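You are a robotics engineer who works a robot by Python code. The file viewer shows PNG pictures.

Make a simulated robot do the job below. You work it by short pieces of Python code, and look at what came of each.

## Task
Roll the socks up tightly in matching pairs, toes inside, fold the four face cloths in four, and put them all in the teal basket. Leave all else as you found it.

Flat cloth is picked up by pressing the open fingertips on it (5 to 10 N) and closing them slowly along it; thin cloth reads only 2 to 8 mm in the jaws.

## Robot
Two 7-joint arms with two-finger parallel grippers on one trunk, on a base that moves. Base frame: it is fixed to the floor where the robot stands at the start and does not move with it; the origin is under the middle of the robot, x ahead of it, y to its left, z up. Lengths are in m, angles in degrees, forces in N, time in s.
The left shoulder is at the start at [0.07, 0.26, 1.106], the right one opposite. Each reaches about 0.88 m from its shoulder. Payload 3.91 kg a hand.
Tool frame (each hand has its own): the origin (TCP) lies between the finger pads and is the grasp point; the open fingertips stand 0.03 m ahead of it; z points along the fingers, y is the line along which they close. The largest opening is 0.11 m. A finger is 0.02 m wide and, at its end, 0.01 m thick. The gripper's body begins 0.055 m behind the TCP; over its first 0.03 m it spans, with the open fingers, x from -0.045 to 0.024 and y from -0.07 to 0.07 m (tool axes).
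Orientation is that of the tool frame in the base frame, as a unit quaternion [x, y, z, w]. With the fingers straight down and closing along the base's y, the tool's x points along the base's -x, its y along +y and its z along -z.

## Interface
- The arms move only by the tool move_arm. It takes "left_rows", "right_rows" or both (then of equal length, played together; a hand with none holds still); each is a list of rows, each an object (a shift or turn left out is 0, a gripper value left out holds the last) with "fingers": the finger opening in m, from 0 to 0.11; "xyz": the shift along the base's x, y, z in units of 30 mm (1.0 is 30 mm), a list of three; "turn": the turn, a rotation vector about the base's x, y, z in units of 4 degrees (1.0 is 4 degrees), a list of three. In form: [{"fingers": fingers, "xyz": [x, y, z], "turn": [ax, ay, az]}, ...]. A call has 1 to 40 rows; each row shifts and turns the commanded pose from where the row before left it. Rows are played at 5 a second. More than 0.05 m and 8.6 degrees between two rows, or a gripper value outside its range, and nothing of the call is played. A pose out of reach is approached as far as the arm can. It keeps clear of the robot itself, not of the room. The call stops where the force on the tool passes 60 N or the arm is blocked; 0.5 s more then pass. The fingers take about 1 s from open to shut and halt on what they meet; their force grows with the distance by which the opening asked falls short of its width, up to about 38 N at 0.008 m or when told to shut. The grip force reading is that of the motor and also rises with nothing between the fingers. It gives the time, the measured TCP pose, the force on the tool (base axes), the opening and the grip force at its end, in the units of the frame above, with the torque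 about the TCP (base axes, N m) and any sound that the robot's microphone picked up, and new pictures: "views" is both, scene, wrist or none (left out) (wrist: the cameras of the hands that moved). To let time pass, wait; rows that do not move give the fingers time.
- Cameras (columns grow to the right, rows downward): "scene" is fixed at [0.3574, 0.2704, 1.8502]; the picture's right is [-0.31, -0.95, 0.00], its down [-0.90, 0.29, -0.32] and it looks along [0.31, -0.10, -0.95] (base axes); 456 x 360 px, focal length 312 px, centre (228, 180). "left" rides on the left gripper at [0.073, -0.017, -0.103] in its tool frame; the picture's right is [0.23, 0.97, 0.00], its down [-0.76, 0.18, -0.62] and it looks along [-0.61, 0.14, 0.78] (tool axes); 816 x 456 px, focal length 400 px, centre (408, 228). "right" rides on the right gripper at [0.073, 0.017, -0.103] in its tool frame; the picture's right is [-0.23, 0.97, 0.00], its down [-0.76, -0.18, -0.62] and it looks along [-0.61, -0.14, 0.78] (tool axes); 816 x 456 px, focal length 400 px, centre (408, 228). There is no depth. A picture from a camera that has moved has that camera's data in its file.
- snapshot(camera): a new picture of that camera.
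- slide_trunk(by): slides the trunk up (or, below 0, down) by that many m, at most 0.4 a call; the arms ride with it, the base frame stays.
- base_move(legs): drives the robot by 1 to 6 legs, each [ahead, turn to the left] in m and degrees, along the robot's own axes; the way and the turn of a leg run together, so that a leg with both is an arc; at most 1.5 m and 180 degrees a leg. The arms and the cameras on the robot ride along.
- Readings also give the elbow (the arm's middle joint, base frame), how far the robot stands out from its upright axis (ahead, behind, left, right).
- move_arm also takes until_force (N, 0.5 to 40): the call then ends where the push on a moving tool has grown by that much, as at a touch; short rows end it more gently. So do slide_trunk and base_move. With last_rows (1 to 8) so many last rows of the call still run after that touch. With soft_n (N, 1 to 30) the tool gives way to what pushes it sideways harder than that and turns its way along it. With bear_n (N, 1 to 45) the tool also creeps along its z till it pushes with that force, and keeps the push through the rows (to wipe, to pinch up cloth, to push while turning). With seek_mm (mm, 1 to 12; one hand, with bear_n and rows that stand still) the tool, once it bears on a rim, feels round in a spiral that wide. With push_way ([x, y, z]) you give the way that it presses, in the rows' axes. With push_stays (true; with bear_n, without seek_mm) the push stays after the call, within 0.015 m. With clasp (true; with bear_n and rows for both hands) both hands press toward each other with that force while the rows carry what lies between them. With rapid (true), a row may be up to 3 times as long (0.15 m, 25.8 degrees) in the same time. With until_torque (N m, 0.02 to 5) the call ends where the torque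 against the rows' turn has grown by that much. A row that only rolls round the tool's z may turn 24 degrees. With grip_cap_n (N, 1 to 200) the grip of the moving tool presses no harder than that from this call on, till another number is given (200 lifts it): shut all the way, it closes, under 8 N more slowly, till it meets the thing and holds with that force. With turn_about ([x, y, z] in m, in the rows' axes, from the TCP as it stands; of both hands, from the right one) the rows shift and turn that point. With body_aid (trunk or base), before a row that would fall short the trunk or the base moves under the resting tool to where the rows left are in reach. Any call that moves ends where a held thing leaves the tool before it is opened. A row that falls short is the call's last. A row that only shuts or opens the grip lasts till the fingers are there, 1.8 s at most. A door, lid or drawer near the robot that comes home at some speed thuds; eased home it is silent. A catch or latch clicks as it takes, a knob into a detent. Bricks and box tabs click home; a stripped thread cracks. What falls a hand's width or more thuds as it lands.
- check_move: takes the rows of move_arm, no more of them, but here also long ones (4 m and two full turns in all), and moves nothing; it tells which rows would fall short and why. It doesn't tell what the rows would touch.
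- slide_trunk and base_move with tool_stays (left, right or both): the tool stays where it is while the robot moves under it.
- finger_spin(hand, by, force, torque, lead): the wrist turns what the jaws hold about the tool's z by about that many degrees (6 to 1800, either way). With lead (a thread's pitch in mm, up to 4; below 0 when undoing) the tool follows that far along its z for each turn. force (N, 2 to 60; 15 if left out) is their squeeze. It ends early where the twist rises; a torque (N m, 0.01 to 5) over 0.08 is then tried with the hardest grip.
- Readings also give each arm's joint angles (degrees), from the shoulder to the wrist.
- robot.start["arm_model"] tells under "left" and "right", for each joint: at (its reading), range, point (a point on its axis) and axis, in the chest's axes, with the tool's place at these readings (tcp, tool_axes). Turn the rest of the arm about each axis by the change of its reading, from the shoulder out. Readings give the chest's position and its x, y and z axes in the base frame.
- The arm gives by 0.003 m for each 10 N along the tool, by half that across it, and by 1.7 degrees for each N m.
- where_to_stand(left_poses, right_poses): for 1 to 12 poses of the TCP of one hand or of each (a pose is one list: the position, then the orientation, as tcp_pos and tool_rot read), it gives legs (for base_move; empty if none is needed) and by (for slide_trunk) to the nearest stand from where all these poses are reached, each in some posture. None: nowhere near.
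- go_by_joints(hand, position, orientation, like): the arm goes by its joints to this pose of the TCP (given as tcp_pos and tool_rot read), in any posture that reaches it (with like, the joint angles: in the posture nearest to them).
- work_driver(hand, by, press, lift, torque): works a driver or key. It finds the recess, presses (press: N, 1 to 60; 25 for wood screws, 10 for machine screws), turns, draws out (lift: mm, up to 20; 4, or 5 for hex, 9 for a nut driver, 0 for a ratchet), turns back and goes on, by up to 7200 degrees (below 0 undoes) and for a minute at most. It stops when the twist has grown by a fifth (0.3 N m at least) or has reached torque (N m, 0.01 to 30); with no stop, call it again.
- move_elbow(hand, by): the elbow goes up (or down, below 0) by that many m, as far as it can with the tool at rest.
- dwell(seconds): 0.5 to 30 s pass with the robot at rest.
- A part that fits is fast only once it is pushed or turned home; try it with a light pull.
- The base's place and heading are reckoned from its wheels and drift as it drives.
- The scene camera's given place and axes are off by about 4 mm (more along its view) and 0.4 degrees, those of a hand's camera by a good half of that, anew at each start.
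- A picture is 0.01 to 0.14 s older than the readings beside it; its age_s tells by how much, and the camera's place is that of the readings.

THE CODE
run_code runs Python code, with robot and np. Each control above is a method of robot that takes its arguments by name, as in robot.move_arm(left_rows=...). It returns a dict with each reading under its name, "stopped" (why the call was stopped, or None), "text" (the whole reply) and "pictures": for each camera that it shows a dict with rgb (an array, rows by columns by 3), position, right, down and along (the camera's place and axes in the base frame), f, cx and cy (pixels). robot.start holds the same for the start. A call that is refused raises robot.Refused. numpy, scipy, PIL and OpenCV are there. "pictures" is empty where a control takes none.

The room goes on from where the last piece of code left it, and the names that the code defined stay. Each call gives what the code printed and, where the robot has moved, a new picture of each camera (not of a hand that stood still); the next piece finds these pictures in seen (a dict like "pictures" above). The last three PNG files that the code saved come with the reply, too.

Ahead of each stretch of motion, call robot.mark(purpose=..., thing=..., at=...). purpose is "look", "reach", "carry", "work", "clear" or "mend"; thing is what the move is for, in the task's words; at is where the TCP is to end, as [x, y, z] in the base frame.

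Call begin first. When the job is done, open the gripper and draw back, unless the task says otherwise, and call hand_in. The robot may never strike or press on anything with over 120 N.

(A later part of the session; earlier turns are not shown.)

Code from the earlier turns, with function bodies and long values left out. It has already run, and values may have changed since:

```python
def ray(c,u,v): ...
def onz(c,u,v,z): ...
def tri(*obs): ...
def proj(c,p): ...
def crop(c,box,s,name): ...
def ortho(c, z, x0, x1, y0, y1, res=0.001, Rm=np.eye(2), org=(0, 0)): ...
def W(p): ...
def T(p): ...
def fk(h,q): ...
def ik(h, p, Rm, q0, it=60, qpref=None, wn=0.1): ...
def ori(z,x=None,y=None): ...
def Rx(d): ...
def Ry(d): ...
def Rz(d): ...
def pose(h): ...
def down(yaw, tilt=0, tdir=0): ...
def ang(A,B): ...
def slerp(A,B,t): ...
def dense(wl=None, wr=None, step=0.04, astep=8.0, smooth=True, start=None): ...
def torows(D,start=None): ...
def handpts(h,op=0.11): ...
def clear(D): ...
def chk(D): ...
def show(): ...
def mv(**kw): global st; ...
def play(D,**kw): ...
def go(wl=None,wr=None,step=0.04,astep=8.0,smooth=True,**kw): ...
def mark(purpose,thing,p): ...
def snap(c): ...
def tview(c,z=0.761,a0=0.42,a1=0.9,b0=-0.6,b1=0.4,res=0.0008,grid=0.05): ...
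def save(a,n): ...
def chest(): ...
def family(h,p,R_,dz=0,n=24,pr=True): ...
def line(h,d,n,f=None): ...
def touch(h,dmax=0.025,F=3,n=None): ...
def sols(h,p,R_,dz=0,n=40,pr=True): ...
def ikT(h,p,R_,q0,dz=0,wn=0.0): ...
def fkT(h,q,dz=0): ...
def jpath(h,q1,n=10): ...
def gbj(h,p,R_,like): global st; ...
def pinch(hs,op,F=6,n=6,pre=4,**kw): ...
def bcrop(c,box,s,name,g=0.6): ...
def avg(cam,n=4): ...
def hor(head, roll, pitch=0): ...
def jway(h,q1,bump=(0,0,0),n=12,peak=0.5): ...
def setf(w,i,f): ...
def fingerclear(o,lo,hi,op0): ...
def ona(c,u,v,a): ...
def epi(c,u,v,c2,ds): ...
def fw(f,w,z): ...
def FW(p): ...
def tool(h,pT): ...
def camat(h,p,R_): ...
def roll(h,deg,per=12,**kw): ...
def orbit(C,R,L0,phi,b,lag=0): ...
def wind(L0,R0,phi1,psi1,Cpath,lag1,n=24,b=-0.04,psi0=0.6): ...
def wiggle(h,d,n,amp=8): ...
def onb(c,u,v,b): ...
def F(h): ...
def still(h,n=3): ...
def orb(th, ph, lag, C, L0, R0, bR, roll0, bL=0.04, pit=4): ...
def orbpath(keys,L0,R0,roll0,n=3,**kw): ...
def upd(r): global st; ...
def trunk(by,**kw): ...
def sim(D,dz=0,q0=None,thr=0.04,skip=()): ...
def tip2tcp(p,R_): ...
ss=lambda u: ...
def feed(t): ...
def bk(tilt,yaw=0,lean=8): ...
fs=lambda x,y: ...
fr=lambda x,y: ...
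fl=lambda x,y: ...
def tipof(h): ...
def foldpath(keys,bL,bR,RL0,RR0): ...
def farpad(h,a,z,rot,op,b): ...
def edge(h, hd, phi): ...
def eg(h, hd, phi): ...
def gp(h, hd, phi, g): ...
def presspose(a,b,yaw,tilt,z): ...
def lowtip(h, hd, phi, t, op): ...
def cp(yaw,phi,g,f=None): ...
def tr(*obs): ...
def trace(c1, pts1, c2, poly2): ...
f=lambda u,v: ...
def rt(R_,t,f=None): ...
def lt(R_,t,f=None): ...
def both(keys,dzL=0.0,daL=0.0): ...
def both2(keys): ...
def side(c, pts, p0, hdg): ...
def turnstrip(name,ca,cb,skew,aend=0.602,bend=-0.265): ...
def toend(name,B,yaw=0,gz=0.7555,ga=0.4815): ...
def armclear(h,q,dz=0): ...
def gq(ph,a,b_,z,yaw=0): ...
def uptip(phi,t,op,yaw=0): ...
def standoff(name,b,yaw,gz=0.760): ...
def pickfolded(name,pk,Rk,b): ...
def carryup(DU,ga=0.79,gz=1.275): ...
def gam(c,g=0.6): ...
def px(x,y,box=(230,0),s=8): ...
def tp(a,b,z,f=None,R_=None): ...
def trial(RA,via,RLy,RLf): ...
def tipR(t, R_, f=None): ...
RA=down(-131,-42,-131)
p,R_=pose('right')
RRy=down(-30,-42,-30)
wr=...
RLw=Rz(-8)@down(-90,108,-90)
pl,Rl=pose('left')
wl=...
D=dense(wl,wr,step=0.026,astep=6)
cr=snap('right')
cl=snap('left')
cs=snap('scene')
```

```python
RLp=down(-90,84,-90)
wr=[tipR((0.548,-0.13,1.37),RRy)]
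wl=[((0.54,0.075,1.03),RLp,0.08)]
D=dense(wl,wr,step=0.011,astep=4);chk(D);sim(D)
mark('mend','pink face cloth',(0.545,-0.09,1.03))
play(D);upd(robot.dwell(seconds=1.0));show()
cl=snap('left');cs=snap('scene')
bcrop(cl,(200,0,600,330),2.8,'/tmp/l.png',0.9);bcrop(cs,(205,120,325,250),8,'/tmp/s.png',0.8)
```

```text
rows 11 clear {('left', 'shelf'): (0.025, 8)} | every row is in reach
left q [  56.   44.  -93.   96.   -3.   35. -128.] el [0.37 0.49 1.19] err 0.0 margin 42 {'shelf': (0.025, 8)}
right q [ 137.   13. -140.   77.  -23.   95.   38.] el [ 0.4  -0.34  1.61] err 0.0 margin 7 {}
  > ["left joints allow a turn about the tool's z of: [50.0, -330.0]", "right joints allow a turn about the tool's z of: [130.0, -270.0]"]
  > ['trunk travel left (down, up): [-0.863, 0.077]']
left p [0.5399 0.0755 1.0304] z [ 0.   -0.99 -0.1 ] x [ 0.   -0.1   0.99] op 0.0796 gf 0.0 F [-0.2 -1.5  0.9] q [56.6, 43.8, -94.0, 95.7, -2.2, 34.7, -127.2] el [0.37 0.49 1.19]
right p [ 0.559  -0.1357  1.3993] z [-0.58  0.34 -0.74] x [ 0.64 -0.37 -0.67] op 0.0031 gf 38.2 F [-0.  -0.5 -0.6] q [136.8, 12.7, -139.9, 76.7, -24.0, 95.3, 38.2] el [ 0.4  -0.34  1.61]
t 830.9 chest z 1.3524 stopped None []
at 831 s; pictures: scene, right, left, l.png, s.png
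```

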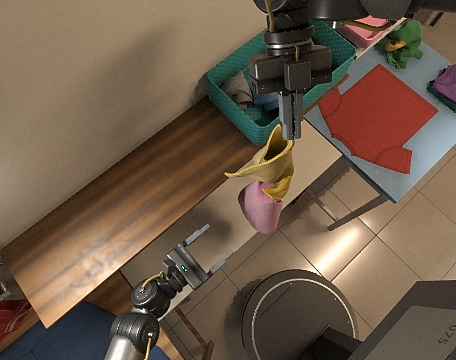

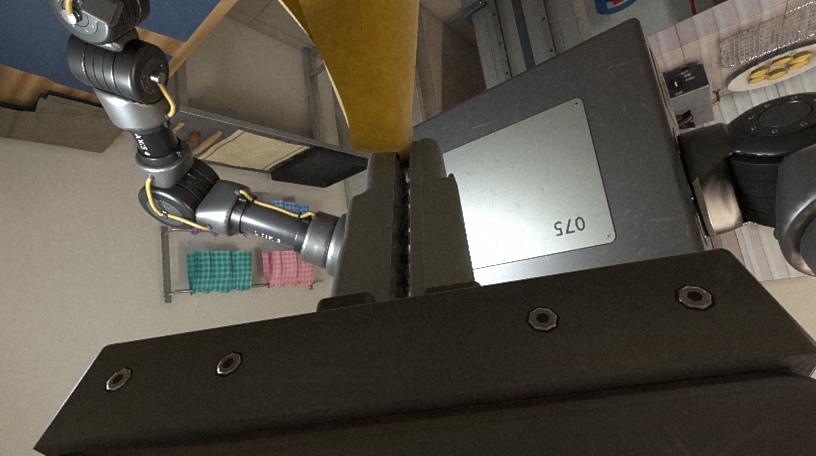

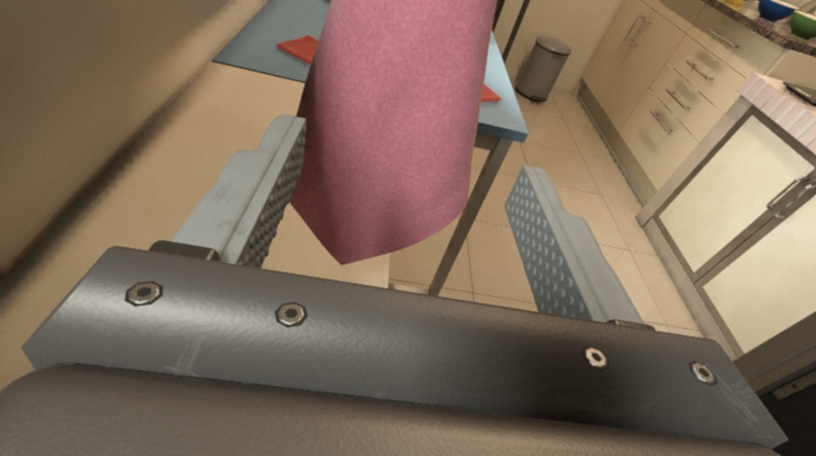

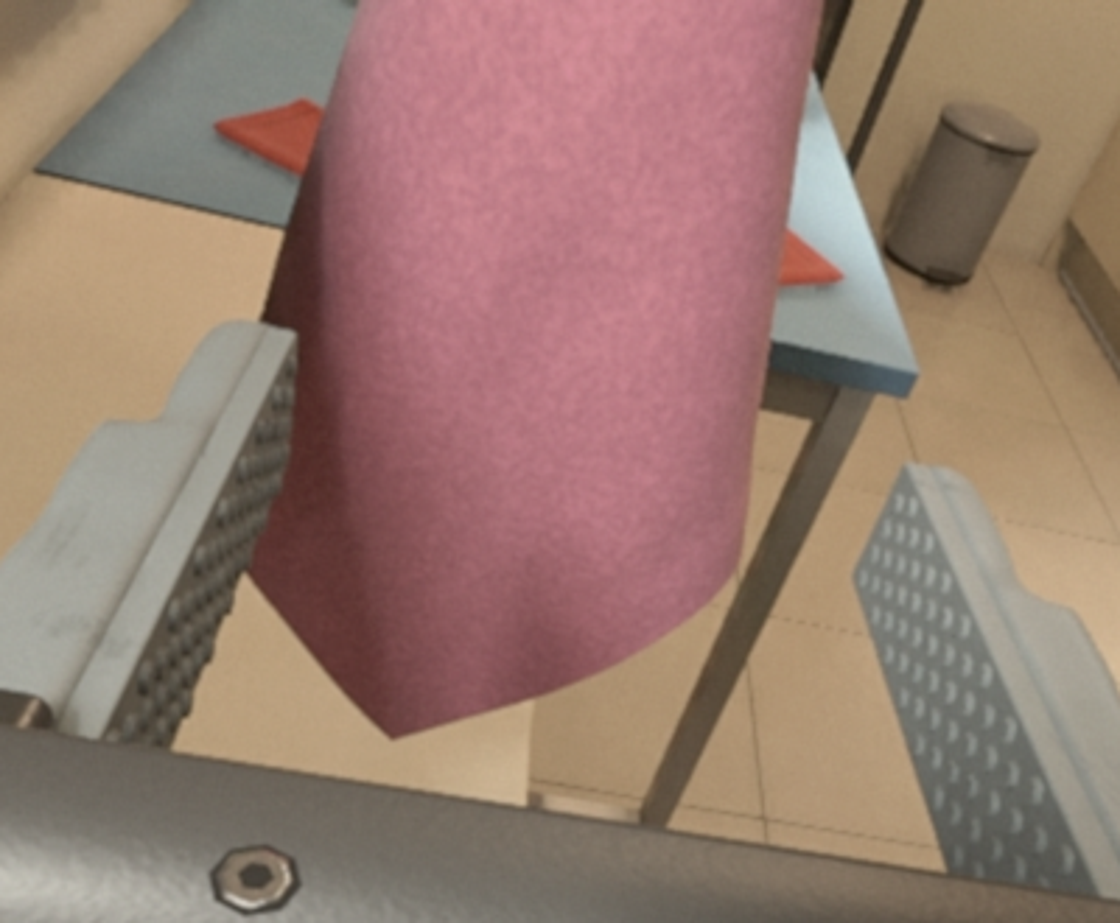

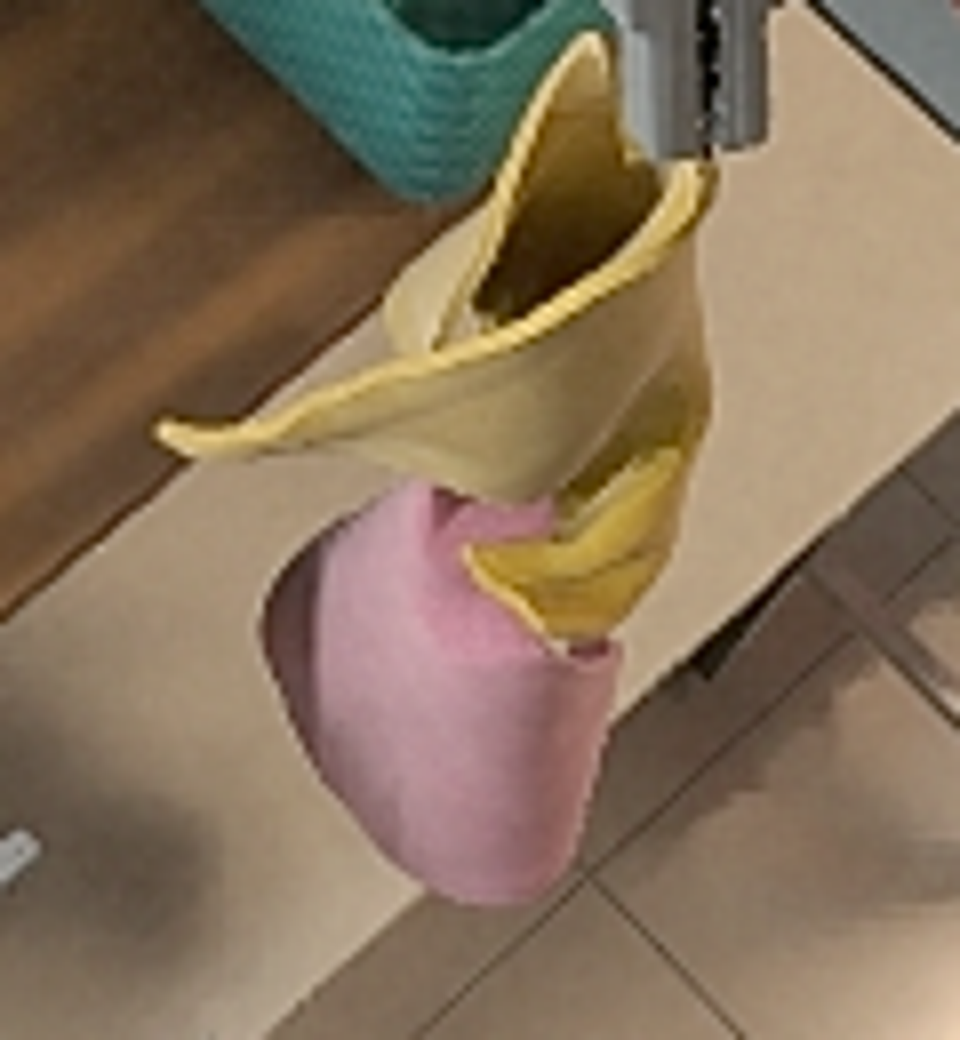

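```python
cl0=avg('left',3)
for b_ in (-0.05,-0.07,-0.09,-0.11):print(b_,onb(cl0,341,264,b_).round(3),onb(cl0,290,203,b_).round(3),onb(cl0,464,208,b_).round(3))
for z in (0.88,0.93,0.98):print(z,[T(onz(cs,205+x/8,120+y/8,z)).round(3)[:2] for x,y in [(260,620),(340,800),(430,895),(540,895),(600,760)]])
```

```text
-0.05 [ 0.558 -0.05   0.849] [ 0.602 -0.05   0.908] [ 0.478 -0.05   0.935]
-0.07 [ 0.558 -0.07   0.825] [ 0.606 -0.07   0.889] [ 0.471 -0.07   0.918]
-0.09 [ 0.558 -0.09   0.801] [ 0.61 -0.09  0.87] [ 0.463 -0.09   0.902]
-0.11 [ 0.558 -0.11   0.777] [ 0.614 -0.11   0.852] [ 0.456 -0.11   0.886]
0.88 [array([ 0.619, -0.096]), array([ 0.544, -0.07 ]), array([ 0.493, -0.072]), array([ 0.465, -0.104]), array([ 0.487, -0.158])]
0.93 [array([ 0.609, -0.085]), array([ 0.538, -0.061]), array([ 0.49 , -0.062]), array([ 0.463, -0.093]), array([ 0.485, -0.145])]
0.98 [array([ 0.6  , -0.075]), array([ 0.532, -0.052]), array([ 0.487, -0.053]), array([ 0.462, -0.082]), array([ 0.482, -0.131])]
at 832 s; pictures: none, as the robot has not moved
```

```python
RLp=down(-90,72,-90)
D=dense([((0.555,0.005,0.875),RLp,0.08)],None,step=0.025,astep=5);chk(D);sim(D)
mark('mend','pink face cloth',(0.556,-0.075,0.85))
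play(D);show()
cl=avg('left',2);bcrop(cl,(200,0,600,330),2.8,'/tmp/l.png',0.9)
```

```text
rows 7 clear {} | every row is in reach
left q [  52.   25. -101.   70.   -4.   33. -134.] el [0.41 0.38 1.13] err 0.0 margin 38 {'shelf': (0.038, 0)}
  > ["left joints allow a turn about the tool's z of: [70.0, -360.0]"]
left p [0.5551 0.0045 0.8748] z [-0.   -0.95 -0.31] x [ 0.   -0.31  0.95] op 0.0796 gf 0.0 F [-0.2 -1.5  0.3] q [51.5, 24.5, -100.5, 69.7, -4.5, 33.2, -134.7] el [0.4  0.38 1.13]
right p [ 0.5589 -0.1356  1.3993] z [-0.58  0.34 -0.74] x [ 0.64 -0.37 -0.67] op 0.0031 gf 37.8 F [ 0.1 -0.4 -0.6] q [136.8, 12.7, -139.9, 76.7, -24.0, 95.3, 38.2] el [ 0.4  -0.34  1.61]
t 833.7 chest z 1.3524 stopped None []
at 834 s; pictures: scene, left, l.png
```

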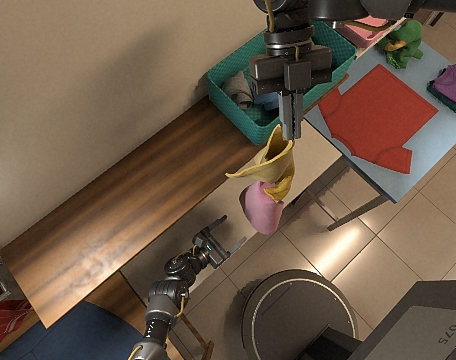

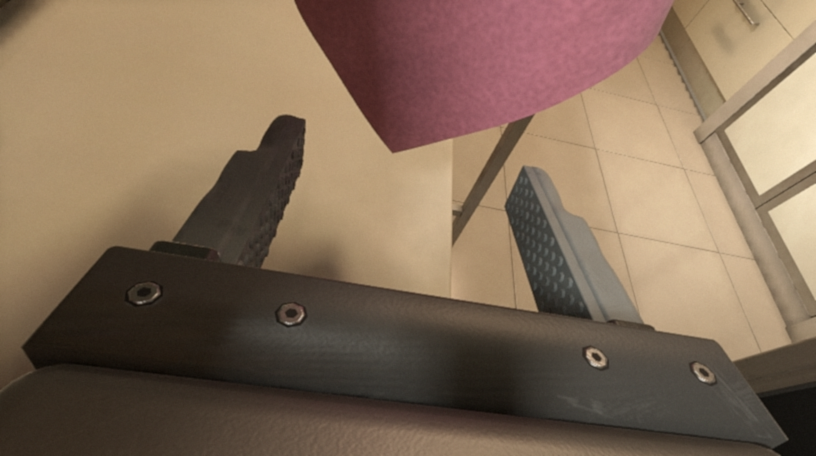

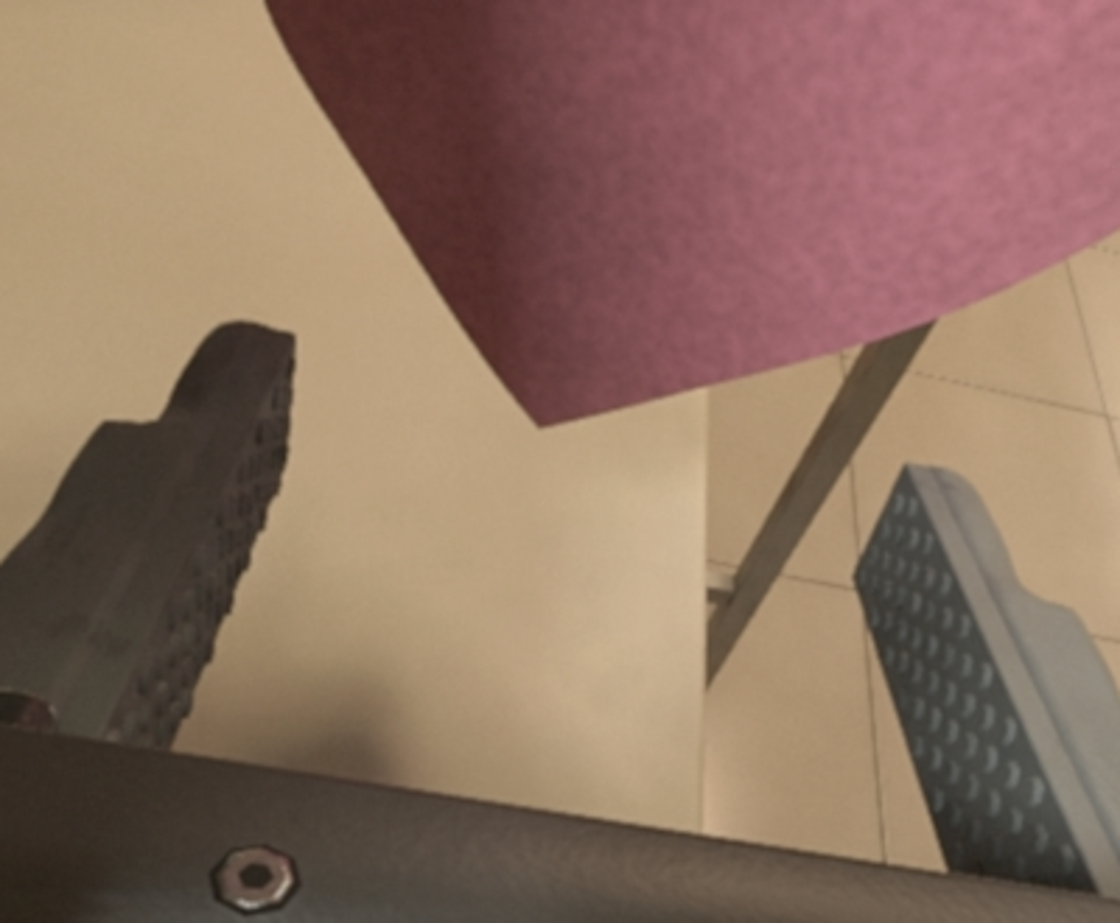

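```python
print(tr((cl0,341,264),(cl,393,152.5)))
trace(cl,[(360,108),(330,60),(305,20)],cl0,[(341,264),(290,203),(280,180)])
trace(cl,[(450,138),(520,118),(580,93),(630,62)],cl0,[(341,264),(390,250),(430,234),(462,212),(468,190)])
```

```text
(array([ 0.5573, -0.0664,  0.8286]), [0.0009, 0.0009])
(360, 108) [ 0.5766 -0.0747  0.8443] [0.0001, 0.0001]
(330, 60) [ 0.5928 -0.0748  0.8665] [0.0003, 0.0003]
(305, 20) [ 0.6012 -0.066   0.8871] [0.0003, 0.0003]
(450, 138) [ 0.5216 -0.1034  0.8122] [0.0001, 0.0001]
(520, 118) [ 0.4628 -0.1602  0.7954] [0.001, 0.001]
(580, 93) [ 0.4896 -0.0641  0.8873] [0.0014, 0.0014]
(630, 62) [ 0.4998 -0.0313  0.9203] [0.0002, 0.0002]
at 834 s; pictures: none, as the robot has not moved
```

```python
pg=np.array([0.554,-0.064,0.853])
D=dense([(pg,RLp,0.09)],None,step=0.016);print(clear(D))
play(D);mv(left_rows=[{'fingers':0.0},{}]);show()
cl=avg('left',2);bcrop(cl,(200,0,600,330),2.8,'/tmp/l.png',0.9)
```

```text
{}
  > ["left joints allow a turn about the tool's z of: [70.0, -360.0]"]
  > ["left joints allow a turn about the tool's z of: [70.0, -360.0]"]
left p [ 0.5545 -0.0641  0.853 ] z [ 0.01 -0.95 -0.31] x [ 0.   -0.31  0.95] op 0.0 gf 29.6 F [-0.1 -1.9  0.8] q [49.2, 14.6, -100.3, 61.0, -3.7, 31.2, -134.6] el [0.41 0.31 1.1 ]
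right p [ 0.5589 -0.1358  1.3993] z [-0.58  0.34 -0.74] x [ 0.64 -0.37 -0.67] op 0.0031 gf 38.4 F [ 0.  -0.7 -0.8] q [136.8, 12.7, -139.9, 76.7, -24.0, 95.3, 38.2] el [ 0.4  -0.34  1.61]
t 837.0 chest z 1.3524 stopped None []
at 837 s; pictures: scene, left, l.png
```

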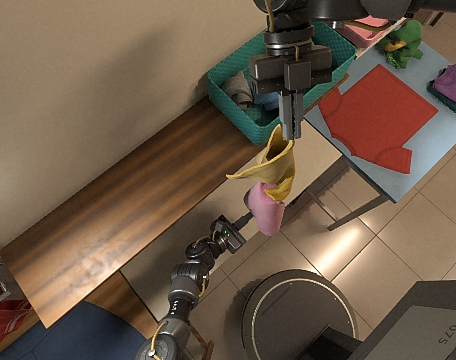

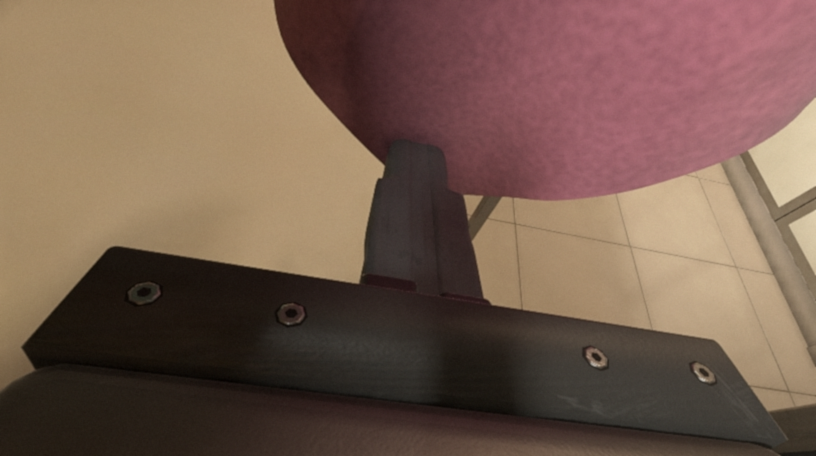

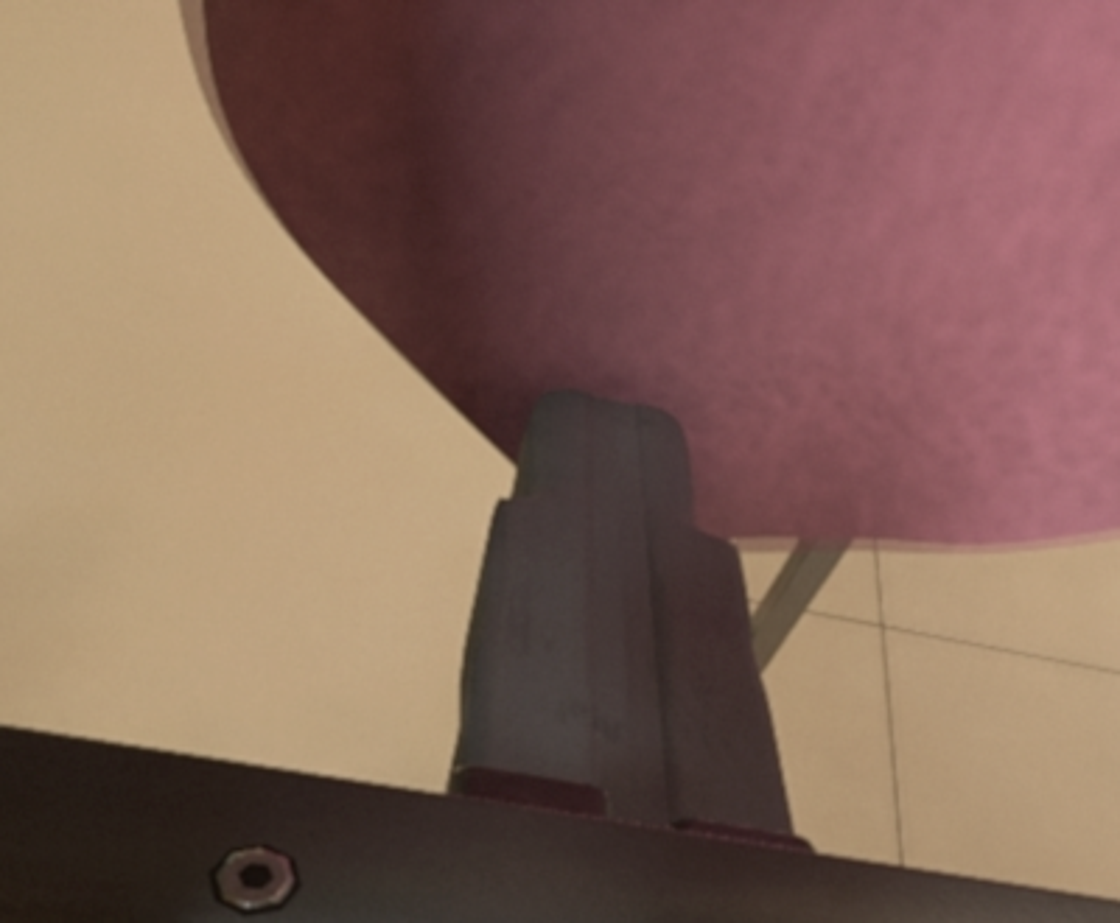

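```python
RLq=down(-20,76,-20)
tipq=np.array([0.572,-0.073,0.848]);pq=tipq-0.03*RLq[:,2]
wl=[((0.545,-0.01,0.86),slerp(RLp,RLq,0.15),0.06),((0.49,0.0,0.863),slerp(RLp,RLq,0.65),0.06),(pq-0.075*RLq[:,2],RLq,0.06)]
D=dense(wl,None,step=0.02,astep=7);chk(D);o=sim(D)
D2=dense([(pq,RLq,0.06)],None,step=0.02,start={'left':wl[-1]});sim(D2,q0=o)
```

```text
rows 12 clear {} | every row is in reach
left q [  10.    9.  -85.   89.   60.  -19. -166.] el [0.2  0.28 0.98] err 0.0 margin 6 {}
left q [  16.    4.  -81.   74.   51.  -18. -156.] el [0.24 0.24 0.99] err 0.0 margin 8 {}
at 840 s; pictures: scene
```

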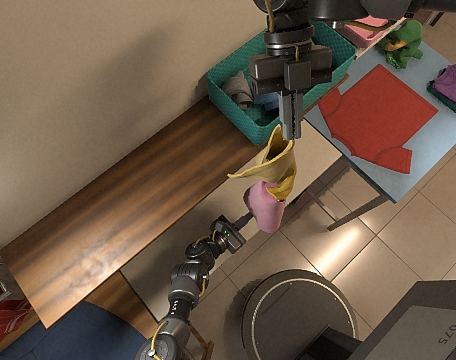

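```python
mark('mend','pink face cloth',pq)
play(D);upd(robot.dwell(seconds=1.0));show()
cl=avg('left',2);bcrop(cl,(200,0,600,330),2.8,'/tmp/l.png',0.9)
print(proj(cl,W(np.array([0.5573,-0.0664,0.8286]))))
```

```text
> ["left joints allow a turn about the tool's z of: [10.0, -240.0]"]
  > ['trunk travel left (down, up): [-0.863, 0.077]']
left p [ 0.4761 -0.0387  0.873 ] z [ 0.91 -0.34 -0.24] x [ 0.22 -0.08  0.97] op 0.0595 gf 0.1 F [1.6 1.2 1.7] q [9.8, 9.4, -84.0, 88.8, 58.8, -18.6, -166.0] el [0.2  0.28 0.98]
right p [ 0.5588 -0.1361  1.3993] z [-0.58  0.34 -0.74] x [ 0.64 -0.37 -0.67] op 0.0031 gf 37.7 F [ 0.1 -0.5 -0.5] q [136.8, 12.7, -139.9, 76.7, -24.0, 95.3, 38.2] el [ 0.4  -0.34  1.61]
t 843.9 chest z 1.3524 stopped None []
[392.7965 140.6944]
at 844 s; pictures: scene, left, l.png
```

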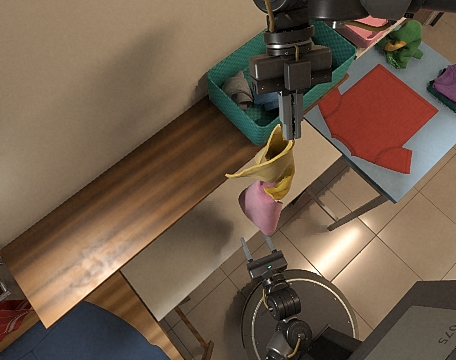

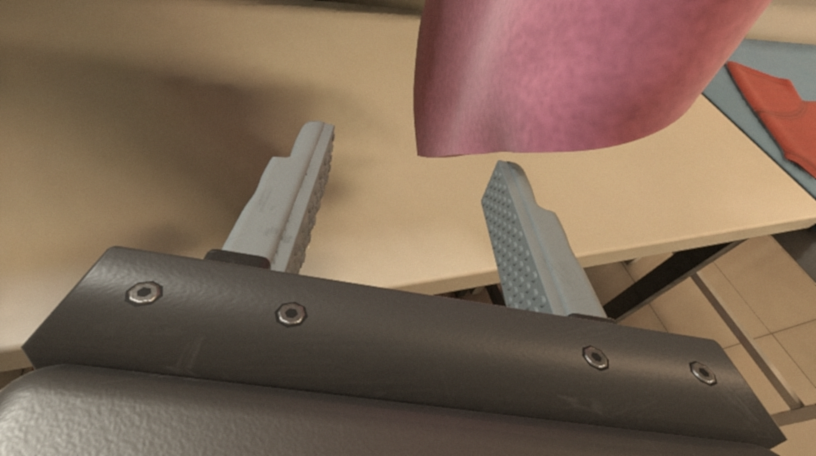

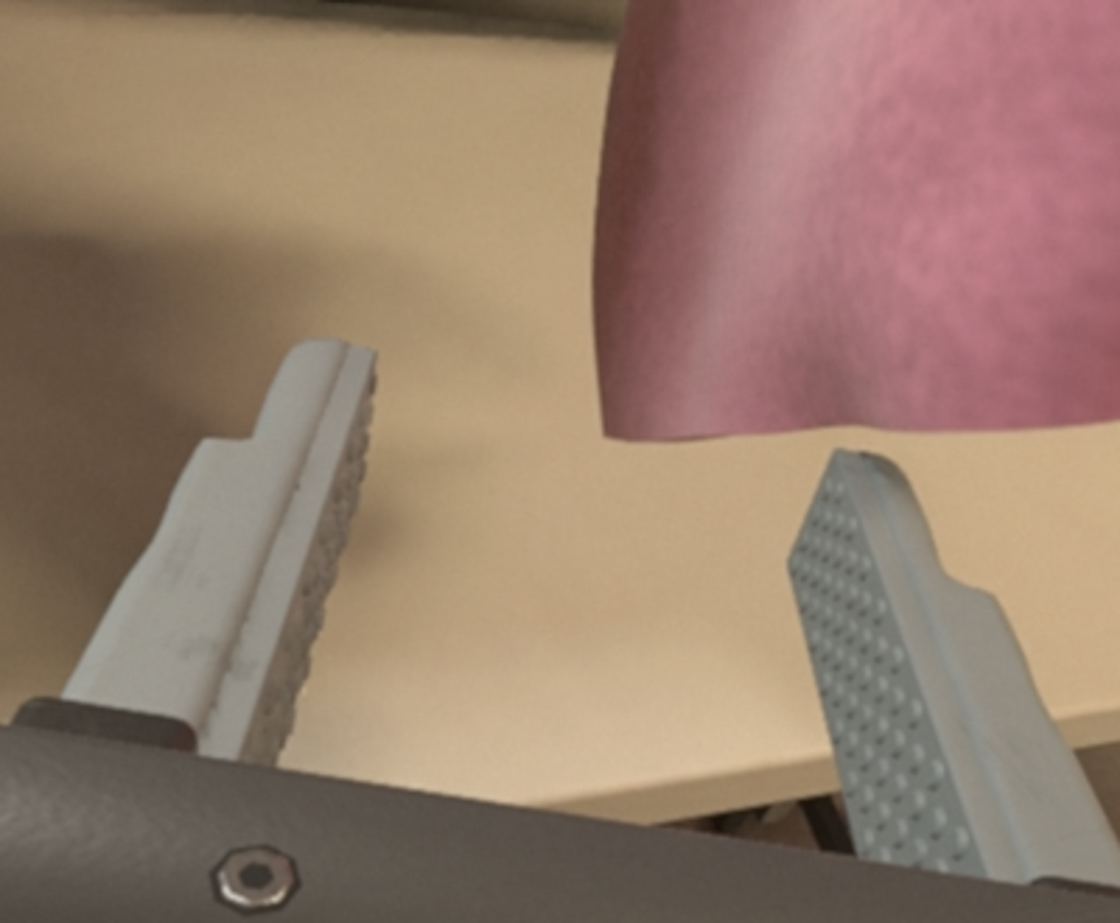

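```python
print(T(onz(cl,416,156,0.829)).round(4),tr((cl0,341,264),(cl,416,156)))
trace(cl,[(450,156),(500,152),(560,152),(620,146),(670,122)],cl0,[(341,264),(390,250),(430,234),(462,212),(468,190)])
p,R_=pose('left')
for uv in [(416,156),(450,156),(500,152),(560,152),(620,146)]:
    o,d=ray(cl,*uv);o=T(o);d=T(d)
    print(uv,[(R_.T@(o+d*t-p)).round(3) for t in (0.15,0.18,0.21)])
```

```text
[ 0.5446 -0.0756  0.829 ] (array([ 0.5584, -0.0823,  0.8135]), [0.0021, 0.0021])
(450, 156) [ 0.5087 -0.07    0.8641] [0.0001, 0.0001]
(500, 152) [ 0.4854 -0.0712  0.888 ] [0.0002, 0.0002]
(560, 152) [ 0.4709 -0.0785  0.9015] [0.0, 0.0]
(620, 146) [ 0.4648 -0.0912  0.9088] [0.0001, 0.0001]
(670, 122) [ 0.4635 -0.0987  0.917 ] [0.0017, 0.0017]
(416, 156) [array([0.005, 0.003, 0.029]), array([-0.009,  0.006,  0.055]), array([-0.022,  0.01 ,  0.082])]
(450, 156) [array([0.008, 0.015, 0.028]), array([-0.005,  0.021,  0.054]), array([-0.018,  0.027,  0.081])]
(500, 152) [array([0.015, 0.031, 0.026]), array([0.003, 0.041, 0.052]), array([-0.009,  0.05 ,  0.078])]
(560, 152) [array([0.022, 0.049, 0.021]), array([0.011, 0.063, 0.046]), array([0.001, 0.076, 0.071])]
(620, 146) [array([0.03 , 0.064, 0.015]), array([0.022, 0.081, 0.039]), array([0.013, 0.097, 0.063])]
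at 844 s; pictures: none, as the robot has not moved
```

```python
RLq=down(-17,78,-17)
wl=[rt(RLq,(0.508,-0.068,0.848),0.06),rt(RLq,(0.562,-0.082,0.847),0.06)]
D=dense(wl,None,step=0.014,astep=4);print(clear(D));sim(D)
play(D)
c1=snap('left')
mv(left_rows=[{'fingers':0.0},{}]);show()
cl=avg('left',2);bcrop(cl,(200,0,600,330),2.4,'/tmp/l.png',0.9);bcrop(c1,(200,0,600,330),2.4,'/tmp/a.png',0.9)
```

```text
{}
left q [  14.   -0.  -80.   70.   55.  -14. -158.] el [0.22 0.22 0.99] err 0.0 margin 7 {}
  > ["left joints allow a turn about the tool's z of: [50.0, -110.0]"]
  > ["left joints allow a turn about the tool's z of: [50.0, -110.0]"]
left p [ 0.5336 -0.0731  0.8535] z [ 0.94 -0.28 -0.21] x [ 0.2  -0.06  0.98] op 0.0031 gf 38.2 F [1.3 1.6 2. ] q [13.3, -0.5, -79.3, 70.3, 55.3, -14.5, -158.3] el [0.22 0.21 0.99]
right p [ 0.5589 -0.1359  1.3993] z [-0.58  0.34 -0.74] x [ 0.64 -0.37 -0.67] op 0.0031 gf 37.8 F [ 0.3 -0.6 -0.7] q [136.8, 12.7, -139.9, 76.7, -24.0, 95.3, 38.2] el [ 0.4  -0.34  1.61]
t 849.5 chest z 1.3524 stopped None []
at 850 s; pictures: scene, left, l.png, a.png
```

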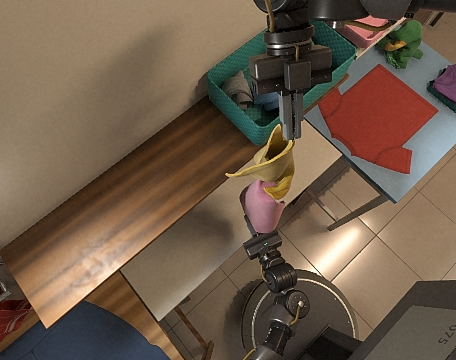

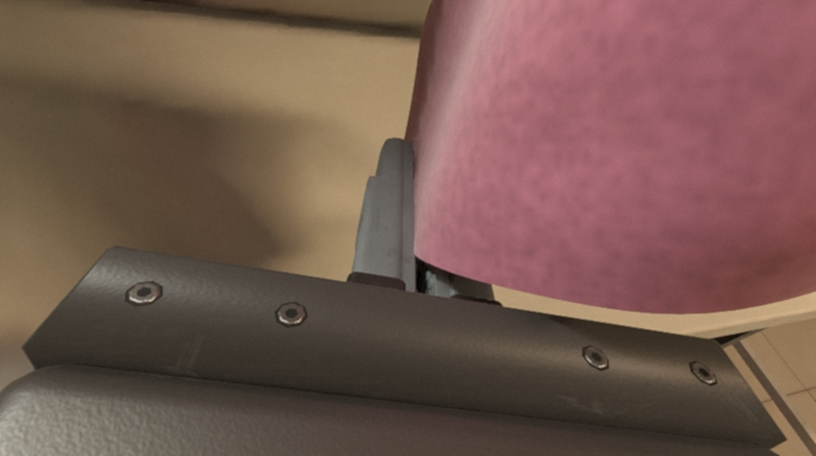

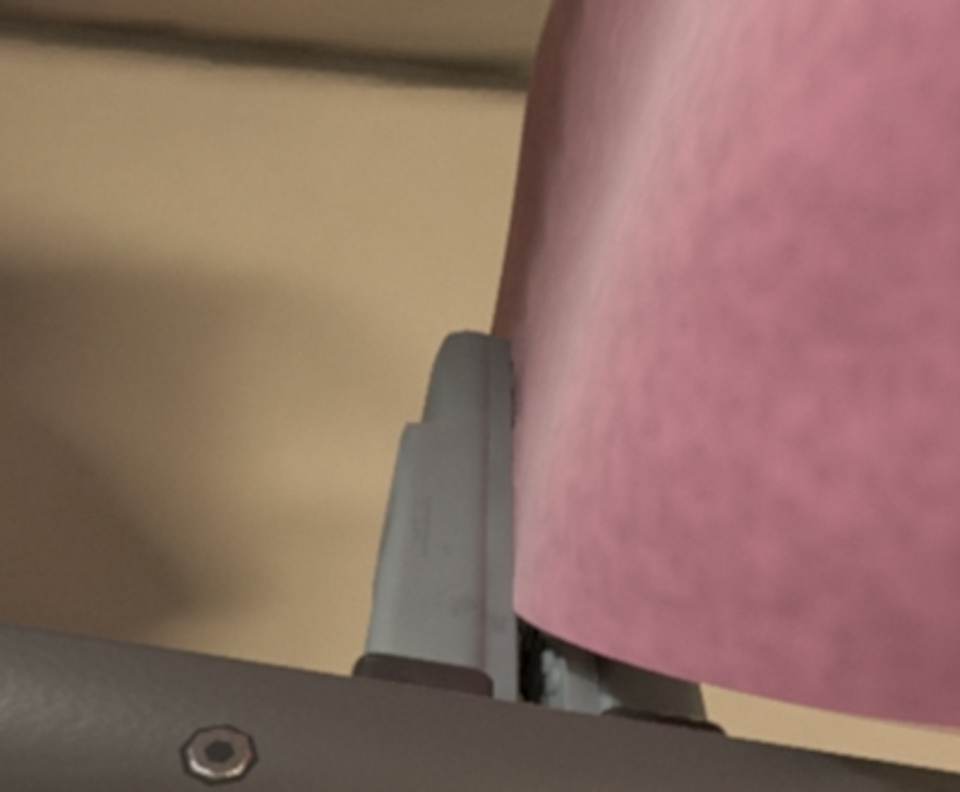

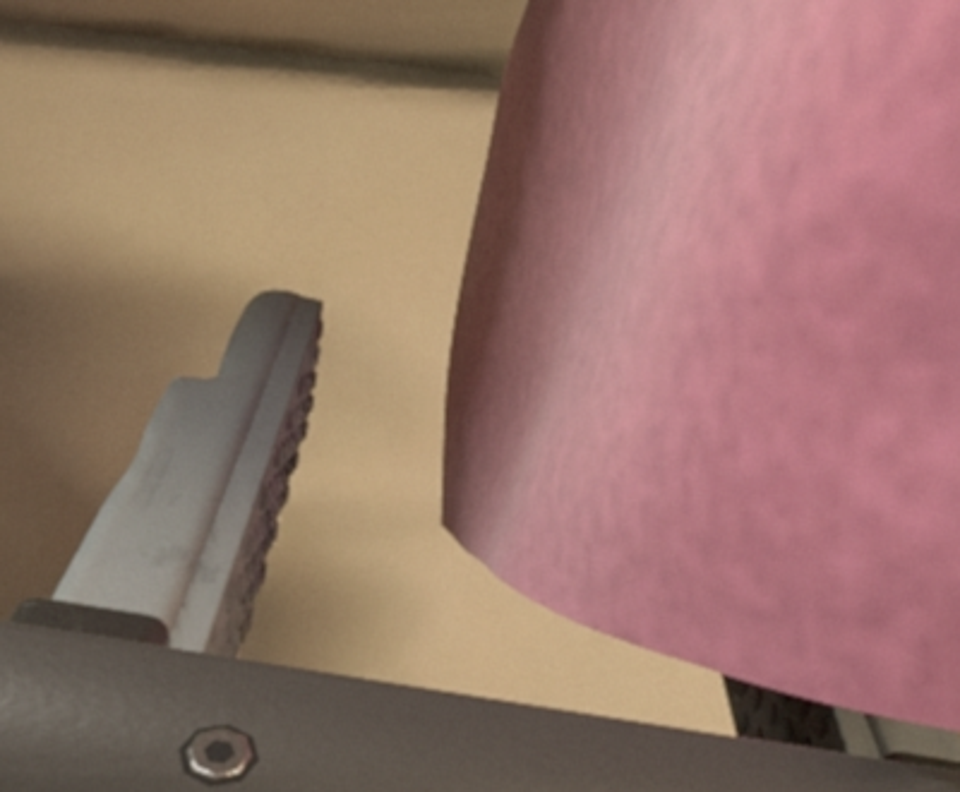

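```python
RLr=Rx(22)@down(-10,76,-10)
wl=[rt(RLr,(0.592,0.045,0.828))]
D=dense(wl,None,step=0.012,astep=4);chk(D);sim(D)
mark('mend','pink face cloth',wl[-1][0])
r=play(D,until_force=8);show()
cl=snap('left');cs=snap('scene')
bcrop(cs,(185,120,325,290),6,'/tmp/s.png',0.8)
```

```text
rows 11 clear {} | every row is in reach
left q [  19.    9.  -86.   74.   66.  -29. -172.] el [0.25 0.28 1.  ] err 0.0 margin 0 {'table': (0.032, 10)}
  > ["left joints allow a turn about the tool's z of: [30.0, -230.0]"]
left p [0.5634 0.0463 0.8373] z [ 0.95 -0.06 -0.29] x [ 0.24 -0.41  0.88] op 0.0031 gf 37.6 F [1.4 2.  2.8] q [19.9, 9.5, -88.0, 74.1, 66.7, -30.3, -171.7] el [0.26 0.28 1.  ]
right p [ 0.5591 -0.1357  1.399 ] z [-0.58  0.34 -0.74] x [ 0.64 -0.37 -0.67] op 0.0031 gf 38.0 F [ 0.4 -0.3 -1.4] q [136.7, 12.7, -139.8, 76.8, -24.0, 95.3, 38.2] el [ 0.4  -0.34  1.61]
t 857.8 chest z 1.3525 stopped None []
at 858 s; pictures: scene, left, s.png
```

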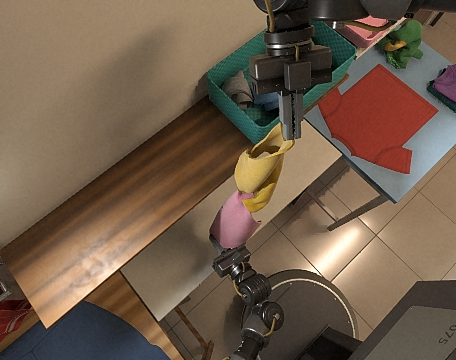

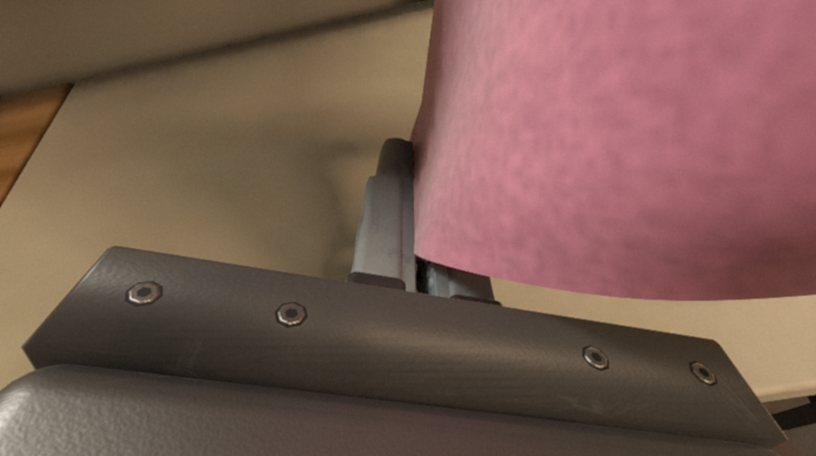

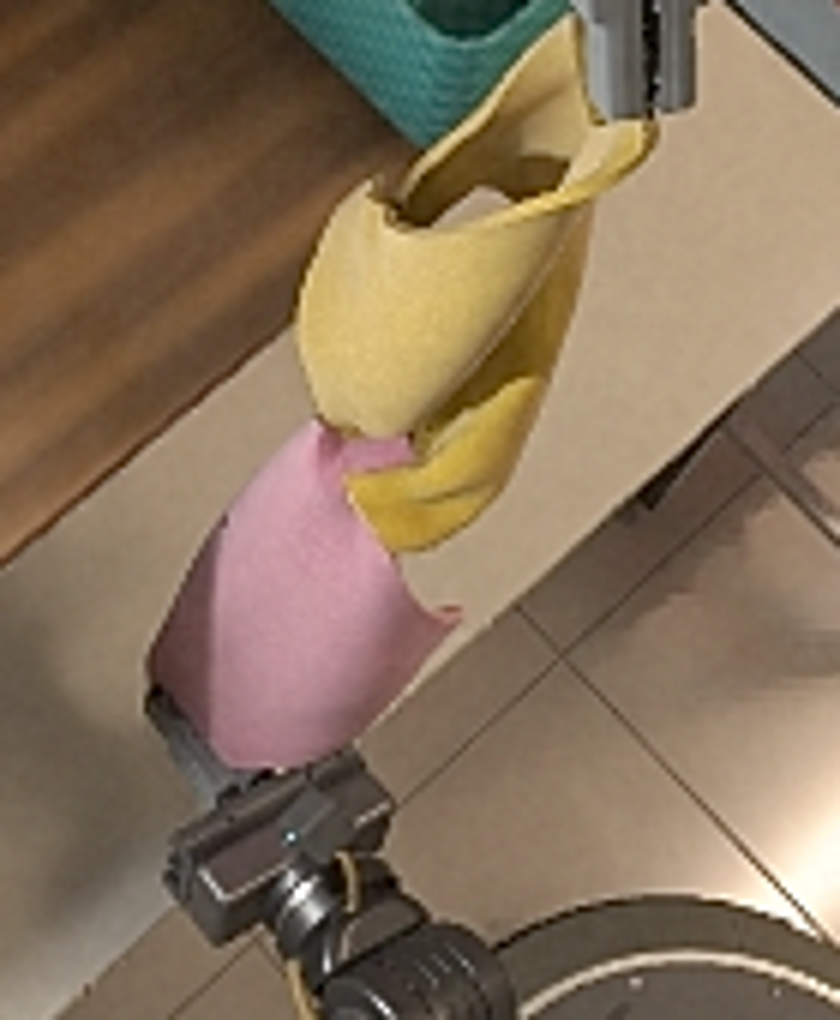

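```python
RLr=Rx(20)@down(-32,72,-32)
wl=[rt(RLr,(0.592,0.14,0.826))]
D=dense(wl,None,step=0.012,astep=4);chk(D);sim(D)
mark('mend','pink face cloth',wl[-1][0])
r=play(D,until_force=8);show()
cl=snap('left');cs=snap('scene')
bcrop(cs,(165,120,325,300),6,'/tmp/s.png',0.8)
```

```text
rows 9 clear {} | every row is in reach
left q [  29.   37.  -90.   94.   32.  -27. -150.] el [0.28 0.45 1.07] err 0.0 margin 1 {'table': (0.035, 0)}
  > ["left joints allow a turn about the tool's z of: [50.0, -360.0]"]
left p [0.5672 0.1517 0.8398] z [ 0.81 -0.37 -0.46] x [ 0.26 -0.47  0.84] op 0.0031 gf 37.9 F [ 0.7 -0.5  4.4] q [28.3, 37.1, -88.9, 93.7, 32.8, -27.0, -150.7] el [0.28 0.45 1.07]
right p [ 0.5587 -0.1352  1.3986] z [-0.58  0.34 -0.74] x [ 0.64 -0.37 -0.67] op 0.0031 gf 38.5 F [ 0.4  0.9 -3.4] q [136.7, 12.8, -139.7, 76.9, -24.0, 95.1, 38.2] el [ 0.4  -0.34  1.61]
t 863.3 chest z 1.3525 stopped None []
at 864 s; pictures: scene, left, s.png
```

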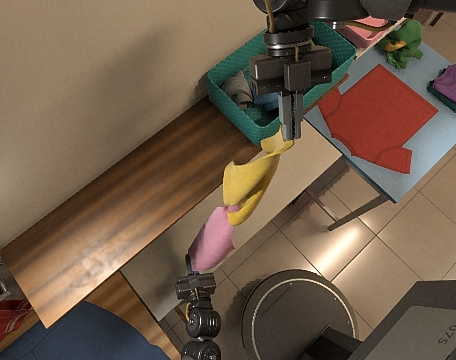

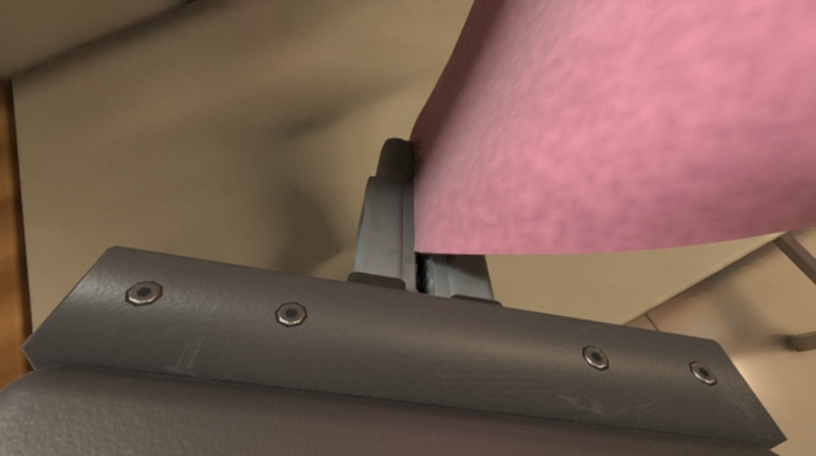

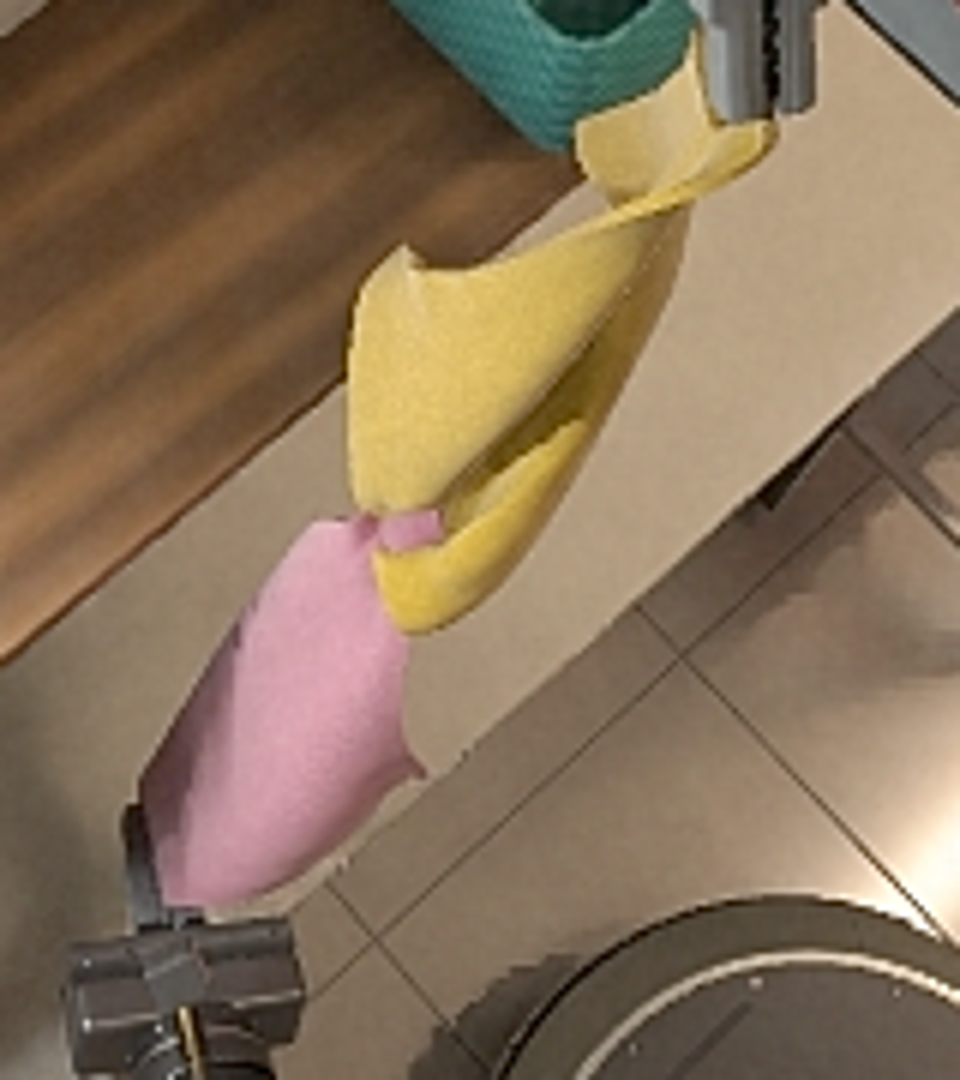

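```python
RLr=Rx(22)@down(-45,70,-45)
wl=[rt(RLr,(0.592,0.235,0.822))]
D=dense(wl,None,step=0.012,astep=4);chk(D);sim(D)
mark('mend','pink face cloth',wl[-1][0])
r=play(D,until_force=8);show()
cl=snap('left');cs=snap('scene')
bcrop(cs,(145,120,325,320),5.4,'/tmp/s.png',0.8)
```

```text
rows 9 clear {} | every row is in reach
left q [  37.   51.  -91.   92.   12.  -11. -140.] el [0.29 0.52 1.14] err 0.0 margin 23 {}
  > ["left joints allow a turn about the tool's z of: [40.0, -360.0]", "stopped in row 9 (left hand): the force on the tool changed by as much as was asked; the commanded pose now lies on the row's line, as far along as the tool got"]
left p [0.5731 0.2372 0.8455] z [ 0.68 -0.49 -0.55] x [ 0.24 -0.56  0.79] op 0.0031 gf 37.5 F [ 0.2 -3.9  7.8] q [35.9, 50.1, -89.8, 93.6, 13.2, -13.1, -140.8] el [0.29 0.52 1.14]
right p [ 0.5585 -0.1327  1.3944] z [-0.58  0.34 -0.74] x [ 0.64 -0.37 -0.67] op 0.0031 gf 37.8 F [ 0.6  4.1 -6.8] q [136.3, 12.9, -139.2, 77.3, -24.2, 94.3, 38.3] el [ 0.4  -0.34  1.61]
t 869.0 chest z 1.3525 stopped stopped in row 9 (left hand): the force on the tool changed by as much as was asked; the commanded pose now lies on the row's line, as far along as the tool got []
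at 869 s; pictures: scene, right, left, s.png
```

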